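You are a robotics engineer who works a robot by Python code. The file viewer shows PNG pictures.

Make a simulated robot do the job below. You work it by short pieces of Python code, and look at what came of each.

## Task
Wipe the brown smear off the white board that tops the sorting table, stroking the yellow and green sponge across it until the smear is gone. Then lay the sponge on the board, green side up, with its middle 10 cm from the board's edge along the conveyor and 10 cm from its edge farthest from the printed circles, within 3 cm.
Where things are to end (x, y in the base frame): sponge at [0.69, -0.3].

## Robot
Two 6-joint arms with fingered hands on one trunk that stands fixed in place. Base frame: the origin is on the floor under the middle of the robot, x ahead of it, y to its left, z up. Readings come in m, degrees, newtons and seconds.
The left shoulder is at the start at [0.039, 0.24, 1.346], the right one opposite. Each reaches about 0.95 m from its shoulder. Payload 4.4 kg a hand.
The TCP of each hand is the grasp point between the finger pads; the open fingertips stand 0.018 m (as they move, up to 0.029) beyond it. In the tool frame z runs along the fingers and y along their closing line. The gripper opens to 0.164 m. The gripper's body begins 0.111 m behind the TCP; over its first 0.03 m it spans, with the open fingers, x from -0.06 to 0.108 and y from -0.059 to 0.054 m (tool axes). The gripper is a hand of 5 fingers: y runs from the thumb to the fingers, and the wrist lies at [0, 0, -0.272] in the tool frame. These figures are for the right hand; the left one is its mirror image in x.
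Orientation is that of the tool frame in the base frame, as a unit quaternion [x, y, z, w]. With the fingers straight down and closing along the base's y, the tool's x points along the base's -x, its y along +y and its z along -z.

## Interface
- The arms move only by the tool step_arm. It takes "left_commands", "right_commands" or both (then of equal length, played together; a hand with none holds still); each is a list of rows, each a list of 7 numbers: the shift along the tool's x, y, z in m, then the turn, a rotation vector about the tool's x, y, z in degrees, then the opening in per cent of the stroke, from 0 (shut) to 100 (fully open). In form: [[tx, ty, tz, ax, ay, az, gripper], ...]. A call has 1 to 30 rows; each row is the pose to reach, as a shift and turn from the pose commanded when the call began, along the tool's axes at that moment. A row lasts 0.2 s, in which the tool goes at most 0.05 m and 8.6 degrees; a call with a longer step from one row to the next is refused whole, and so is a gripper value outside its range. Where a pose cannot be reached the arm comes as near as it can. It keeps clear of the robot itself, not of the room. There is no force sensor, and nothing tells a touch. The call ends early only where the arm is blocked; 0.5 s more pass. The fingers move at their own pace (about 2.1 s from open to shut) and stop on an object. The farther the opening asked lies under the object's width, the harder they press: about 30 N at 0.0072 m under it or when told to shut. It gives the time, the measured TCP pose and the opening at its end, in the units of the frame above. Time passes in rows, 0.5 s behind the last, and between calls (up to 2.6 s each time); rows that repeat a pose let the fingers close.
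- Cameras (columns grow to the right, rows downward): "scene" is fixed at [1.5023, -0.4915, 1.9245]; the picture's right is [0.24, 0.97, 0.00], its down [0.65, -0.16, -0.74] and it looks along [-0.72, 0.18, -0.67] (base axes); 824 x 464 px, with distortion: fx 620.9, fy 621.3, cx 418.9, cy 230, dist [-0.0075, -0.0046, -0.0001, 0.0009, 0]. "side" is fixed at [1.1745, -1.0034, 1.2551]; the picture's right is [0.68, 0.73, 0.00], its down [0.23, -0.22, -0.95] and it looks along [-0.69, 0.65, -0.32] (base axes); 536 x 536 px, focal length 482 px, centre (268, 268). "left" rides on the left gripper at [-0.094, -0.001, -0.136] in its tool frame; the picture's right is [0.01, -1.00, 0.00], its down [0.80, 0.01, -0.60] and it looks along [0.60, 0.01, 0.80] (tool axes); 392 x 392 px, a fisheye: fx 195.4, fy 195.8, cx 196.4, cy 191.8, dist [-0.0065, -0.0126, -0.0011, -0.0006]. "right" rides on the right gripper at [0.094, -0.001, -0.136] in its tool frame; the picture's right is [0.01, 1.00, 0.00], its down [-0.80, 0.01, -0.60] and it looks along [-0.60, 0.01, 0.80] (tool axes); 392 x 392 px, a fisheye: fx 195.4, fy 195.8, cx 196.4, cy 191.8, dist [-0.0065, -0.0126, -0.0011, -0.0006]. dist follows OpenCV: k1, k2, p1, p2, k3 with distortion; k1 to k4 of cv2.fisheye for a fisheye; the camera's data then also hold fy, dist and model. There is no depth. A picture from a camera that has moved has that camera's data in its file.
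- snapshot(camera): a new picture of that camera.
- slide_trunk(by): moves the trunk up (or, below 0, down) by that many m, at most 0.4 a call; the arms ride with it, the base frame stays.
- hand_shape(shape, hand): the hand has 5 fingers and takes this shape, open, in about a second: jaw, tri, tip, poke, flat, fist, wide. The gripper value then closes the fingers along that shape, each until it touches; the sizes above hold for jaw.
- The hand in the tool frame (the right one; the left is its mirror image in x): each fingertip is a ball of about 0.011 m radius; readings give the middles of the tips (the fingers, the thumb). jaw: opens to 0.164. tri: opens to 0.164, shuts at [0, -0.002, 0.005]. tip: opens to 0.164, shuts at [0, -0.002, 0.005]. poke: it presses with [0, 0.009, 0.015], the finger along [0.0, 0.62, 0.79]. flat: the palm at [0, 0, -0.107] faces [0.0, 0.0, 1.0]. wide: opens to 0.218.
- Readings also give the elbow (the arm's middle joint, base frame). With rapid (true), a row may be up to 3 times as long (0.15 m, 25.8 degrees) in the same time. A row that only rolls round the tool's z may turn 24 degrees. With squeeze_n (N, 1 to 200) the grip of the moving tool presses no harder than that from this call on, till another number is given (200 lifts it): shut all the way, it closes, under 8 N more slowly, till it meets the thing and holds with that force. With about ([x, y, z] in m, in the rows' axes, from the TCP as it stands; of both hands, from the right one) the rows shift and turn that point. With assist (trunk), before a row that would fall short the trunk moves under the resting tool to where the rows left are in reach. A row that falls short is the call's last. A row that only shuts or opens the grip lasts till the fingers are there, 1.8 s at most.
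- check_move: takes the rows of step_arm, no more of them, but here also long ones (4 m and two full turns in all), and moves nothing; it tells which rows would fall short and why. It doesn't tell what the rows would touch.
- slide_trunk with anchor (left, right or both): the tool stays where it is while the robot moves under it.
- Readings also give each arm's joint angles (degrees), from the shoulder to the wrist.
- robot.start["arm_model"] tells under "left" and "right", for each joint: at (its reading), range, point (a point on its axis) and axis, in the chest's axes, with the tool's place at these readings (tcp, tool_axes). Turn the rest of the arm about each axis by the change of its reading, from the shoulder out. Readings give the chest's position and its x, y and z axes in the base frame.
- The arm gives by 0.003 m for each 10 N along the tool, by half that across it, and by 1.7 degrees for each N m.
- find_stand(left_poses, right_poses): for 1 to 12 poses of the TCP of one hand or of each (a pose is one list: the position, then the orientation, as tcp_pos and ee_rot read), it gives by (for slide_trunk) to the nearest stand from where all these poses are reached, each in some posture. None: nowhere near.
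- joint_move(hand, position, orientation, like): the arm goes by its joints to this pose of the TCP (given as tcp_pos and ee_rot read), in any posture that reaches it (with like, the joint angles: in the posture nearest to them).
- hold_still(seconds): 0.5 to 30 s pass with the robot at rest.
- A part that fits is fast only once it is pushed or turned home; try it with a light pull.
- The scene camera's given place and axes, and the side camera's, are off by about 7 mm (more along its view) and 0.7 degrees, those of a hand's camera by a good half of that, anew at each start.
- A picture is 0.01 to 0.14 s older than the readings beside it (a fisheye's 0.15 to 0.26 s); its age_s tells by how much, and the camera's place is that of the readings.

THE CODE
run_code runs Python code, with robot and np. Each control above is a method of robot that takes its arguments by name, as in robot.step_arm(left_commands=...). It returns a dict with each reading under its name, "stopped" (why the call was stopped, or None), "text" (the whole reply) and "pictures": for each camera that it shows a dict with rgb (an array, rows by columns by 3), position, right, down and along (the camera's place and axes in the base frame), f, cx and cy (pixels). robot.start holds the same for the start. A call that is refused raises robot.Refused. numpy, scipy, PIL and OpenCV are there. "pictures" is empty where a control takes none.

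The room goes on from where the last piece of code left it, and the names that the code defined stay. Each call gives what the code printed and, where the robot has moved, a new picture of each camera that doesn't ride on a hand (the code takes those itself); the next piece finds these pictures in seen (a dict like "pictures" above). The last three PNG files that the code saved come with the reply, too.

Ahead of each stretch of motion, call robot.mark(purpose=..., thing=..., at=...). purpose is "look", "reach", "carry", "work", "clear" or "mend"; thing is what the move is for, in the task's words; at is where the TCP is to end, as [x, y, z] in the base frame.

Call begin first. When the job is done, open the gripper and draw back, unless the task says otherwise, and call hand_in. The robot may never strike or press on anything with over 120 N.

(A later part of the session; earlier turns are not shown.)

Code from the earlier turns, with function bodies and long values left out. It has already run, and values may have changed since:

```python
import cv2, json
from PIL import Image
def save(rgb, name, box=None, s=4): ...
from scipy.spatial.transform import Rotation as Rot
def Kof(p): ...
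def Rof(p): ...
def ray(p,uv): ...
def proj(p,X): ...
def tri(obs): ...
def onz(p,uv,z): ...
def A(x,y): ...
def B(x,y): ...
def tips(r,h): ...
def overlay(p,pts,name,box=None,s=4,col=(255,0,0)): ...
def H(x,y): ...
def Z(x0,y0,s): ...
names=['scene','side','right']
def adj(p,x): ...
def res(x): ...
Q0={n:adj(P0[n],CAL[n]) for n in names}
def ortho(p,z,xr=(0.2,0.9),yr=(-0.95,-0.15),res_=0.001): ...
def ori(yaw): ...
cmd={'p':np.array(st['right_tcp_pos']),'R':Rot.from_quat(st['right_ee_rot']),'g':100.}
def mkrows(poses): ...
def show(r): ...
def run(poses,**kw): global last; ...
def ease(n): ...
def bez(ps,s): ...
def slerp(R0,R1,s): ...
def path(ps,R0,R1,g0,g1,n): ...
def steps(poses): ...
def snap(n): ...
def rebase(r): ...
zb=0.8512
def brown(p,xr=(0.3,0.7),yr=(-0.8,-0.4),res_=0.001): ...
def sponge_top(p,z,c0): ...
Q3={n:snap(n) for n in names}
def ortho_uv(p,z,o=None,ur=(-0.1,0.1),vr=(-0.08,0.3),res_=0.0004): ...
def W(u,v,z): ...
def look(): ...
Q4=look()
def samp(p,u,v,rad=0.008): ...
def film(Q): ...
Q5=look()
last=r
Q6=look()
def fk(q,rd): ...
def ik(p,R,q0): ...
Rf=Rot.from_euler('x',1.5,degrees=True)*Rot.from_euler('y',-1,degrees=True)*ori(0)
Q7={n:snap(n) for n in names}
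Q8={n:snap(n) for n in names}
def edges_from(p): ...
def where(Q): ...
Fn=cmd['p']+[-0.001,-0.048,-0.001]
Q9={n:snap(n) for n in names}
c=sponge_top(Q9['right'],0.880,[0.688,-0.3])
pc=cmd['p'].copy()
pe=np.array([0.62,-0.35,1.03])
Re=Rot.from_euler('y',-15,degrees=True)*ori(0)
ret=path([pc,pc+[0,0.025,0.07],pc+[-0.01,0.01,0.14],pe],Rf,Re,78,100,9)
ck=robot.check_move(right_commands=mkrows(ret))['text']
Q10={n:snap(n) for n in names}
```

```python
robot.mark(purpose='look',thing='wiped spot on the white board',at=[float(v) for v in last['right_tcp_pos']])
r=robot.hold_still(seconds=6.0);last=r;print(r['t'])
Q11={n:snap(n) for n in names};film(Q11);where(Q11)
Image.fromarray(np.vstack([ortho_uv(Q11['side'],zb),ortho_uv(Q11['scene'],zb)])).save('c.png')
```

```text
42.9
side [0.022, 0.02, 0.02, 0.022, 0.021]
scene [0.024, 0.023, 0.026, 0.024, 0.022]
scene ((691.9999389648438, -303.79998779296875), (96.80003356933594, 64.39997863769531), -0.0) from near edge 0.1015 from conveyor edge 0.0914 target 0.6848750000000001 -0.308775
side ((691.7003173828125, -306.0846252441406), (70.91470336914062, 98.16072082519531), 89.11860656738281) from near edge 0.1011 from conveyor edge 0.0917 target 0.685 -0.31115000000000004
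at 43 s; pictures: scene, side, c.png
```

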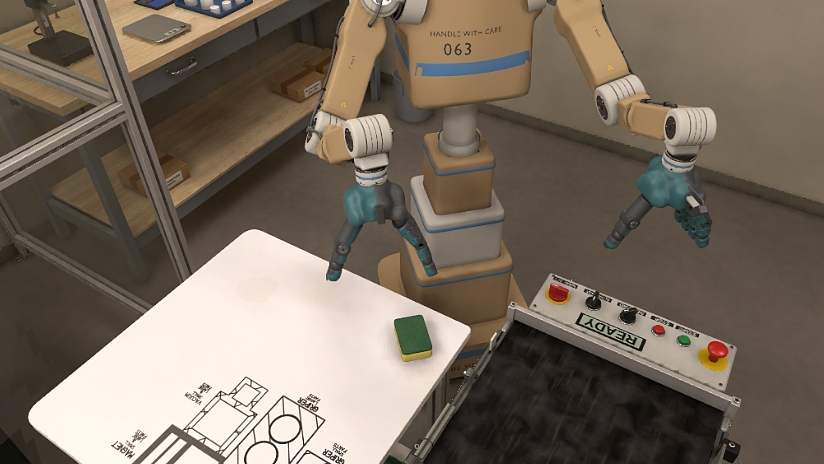

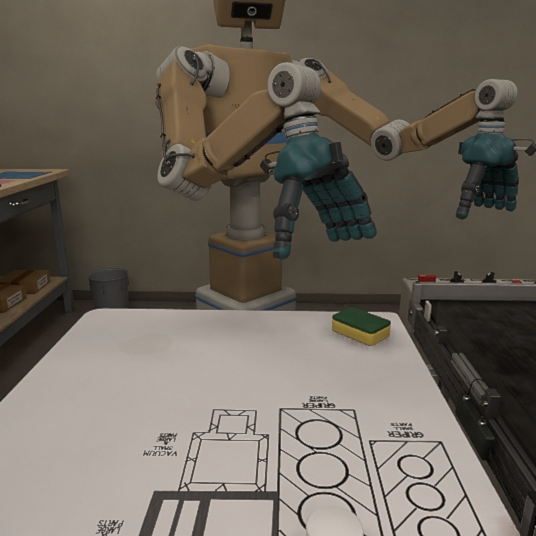

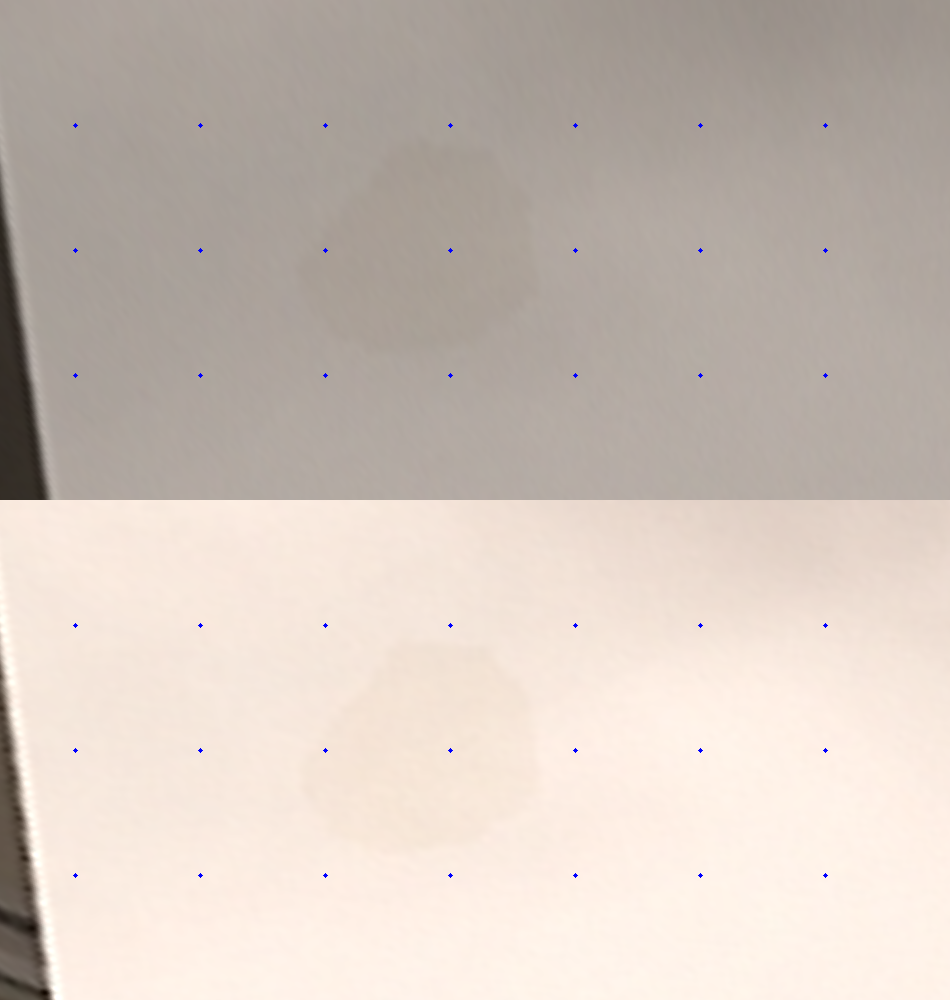

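```python
film(Q0)
ts=[11.6,16.4,22.7,24.7,28.2,32.4,34.0,36.9,42.9]
for t_,Q in zip(ts,[Q3,Q4,Q5,Q6,Q7,Q8,Q9,Q10,Q11]):
    p=Q['side'];ref=samp(p,0.02,0.015);c=samp(p,0.005,0.075,0.015)/ref;print(t_,round(float(np.log(c[0]/c[2])),4))
ims=[]
for n in ['scene','side']:
    p=dict(Q11[n]);p['rgb']=np.mean([robot.snapshot(camera=n)['pictures'][n]['rgb'] for i in range(5)],0).astype(np.float32)
    o=np.maximum(ortho(p,zb),1);d=np.log(o[...,0]/o[...,2]);d-=np.median(d[250:450,250:450])
    ims.append(np.clip(128+d*1200,0,255).astype(np.uint8))
Image.fromarray(np.hstack(ims)).save('a.png')
Image.fromarray(np.hstack([ortho(Q0['scene'],zb),ortho(Q11['scene'],zb)])).save('b.png')
```

```text
side [0.673, 0.732, 0.444, 0.328, 0.586]
scene [0.923, 1.051, 1.047, 1.04, 1.242]
11.6 0.1129
16.4 0.0923
22.7 0.0607
24.7 0.0475
28.2 0.0348
32.4 0.0238
34.0 0.0225
36.9 0.0215
42.9 0.0204
at 43 s; pictures: a.png, b.png
```

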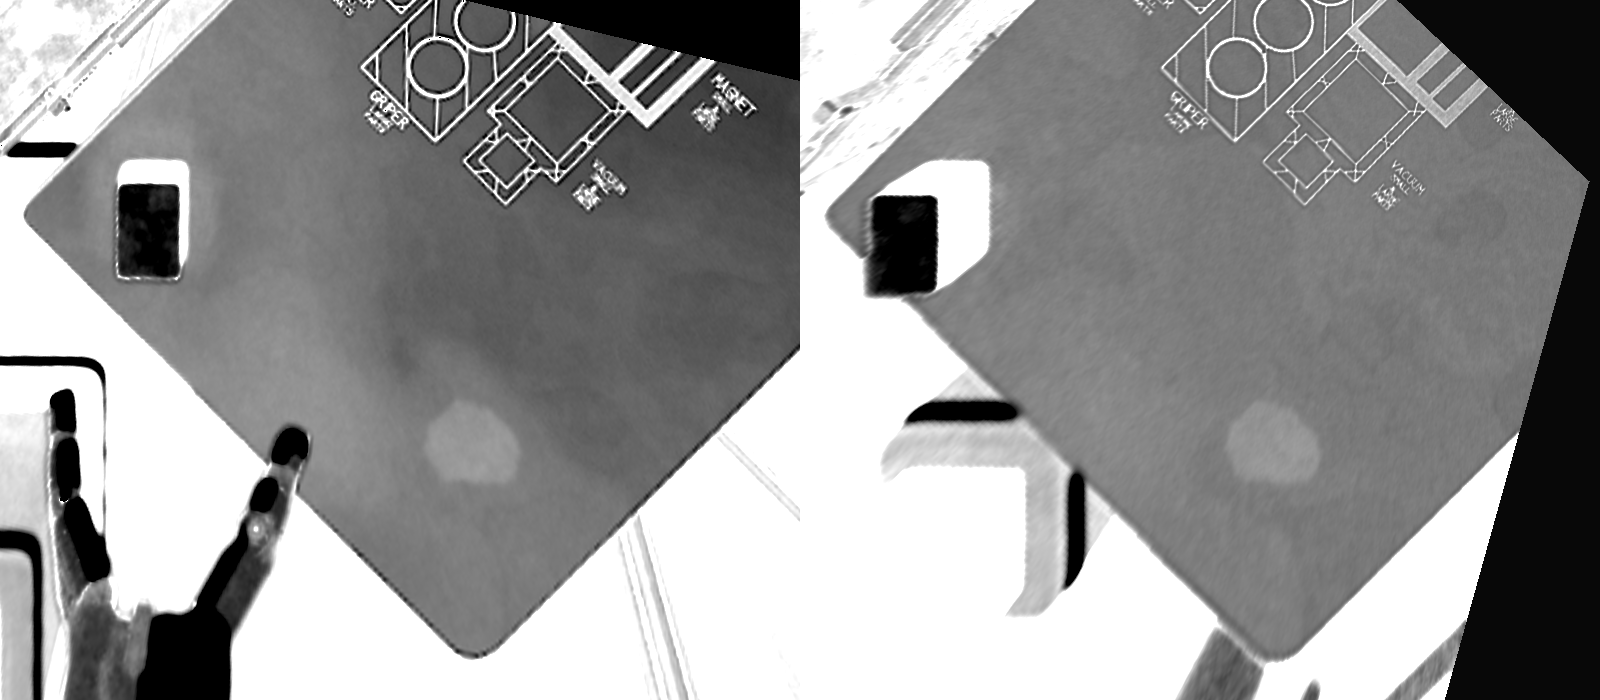

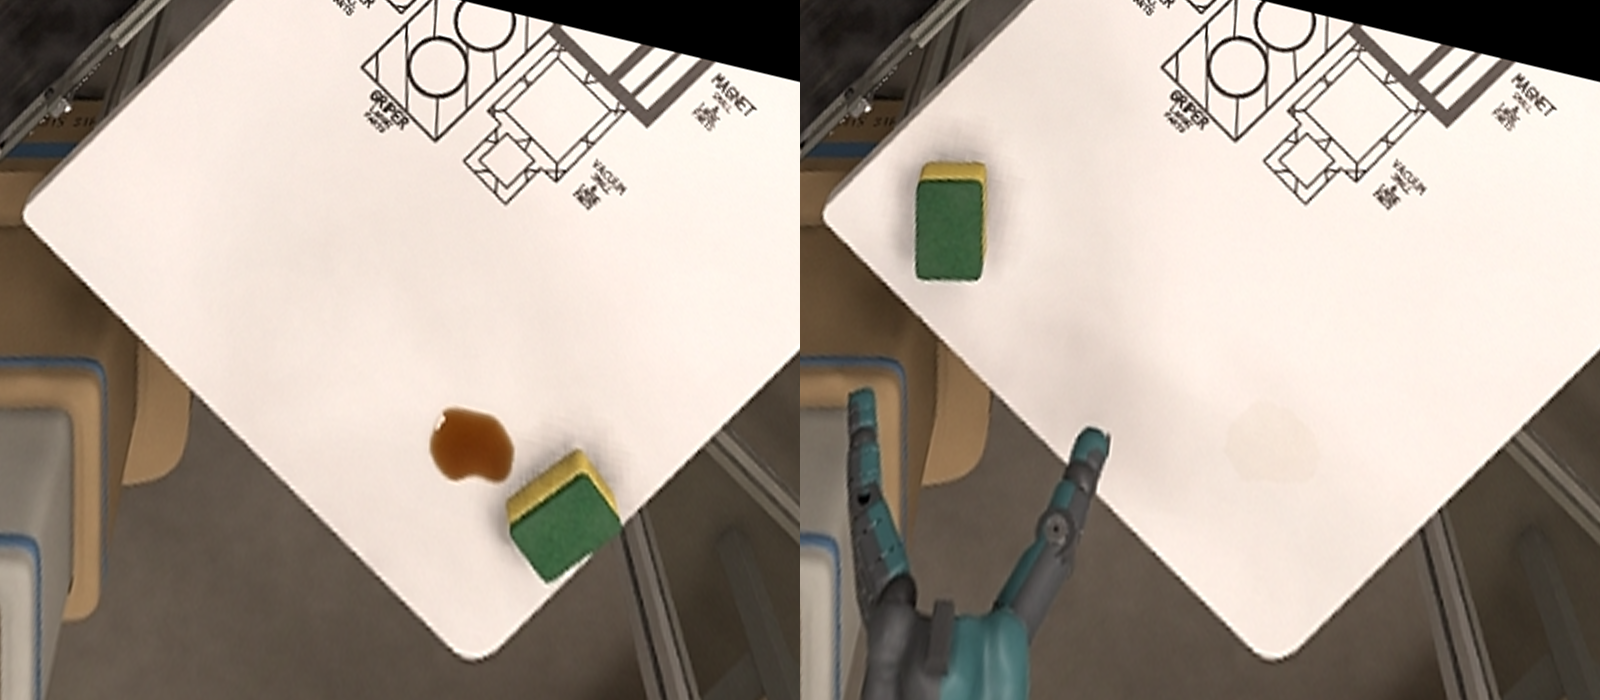

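Request:
hand_in()

```text
Handed in.
```

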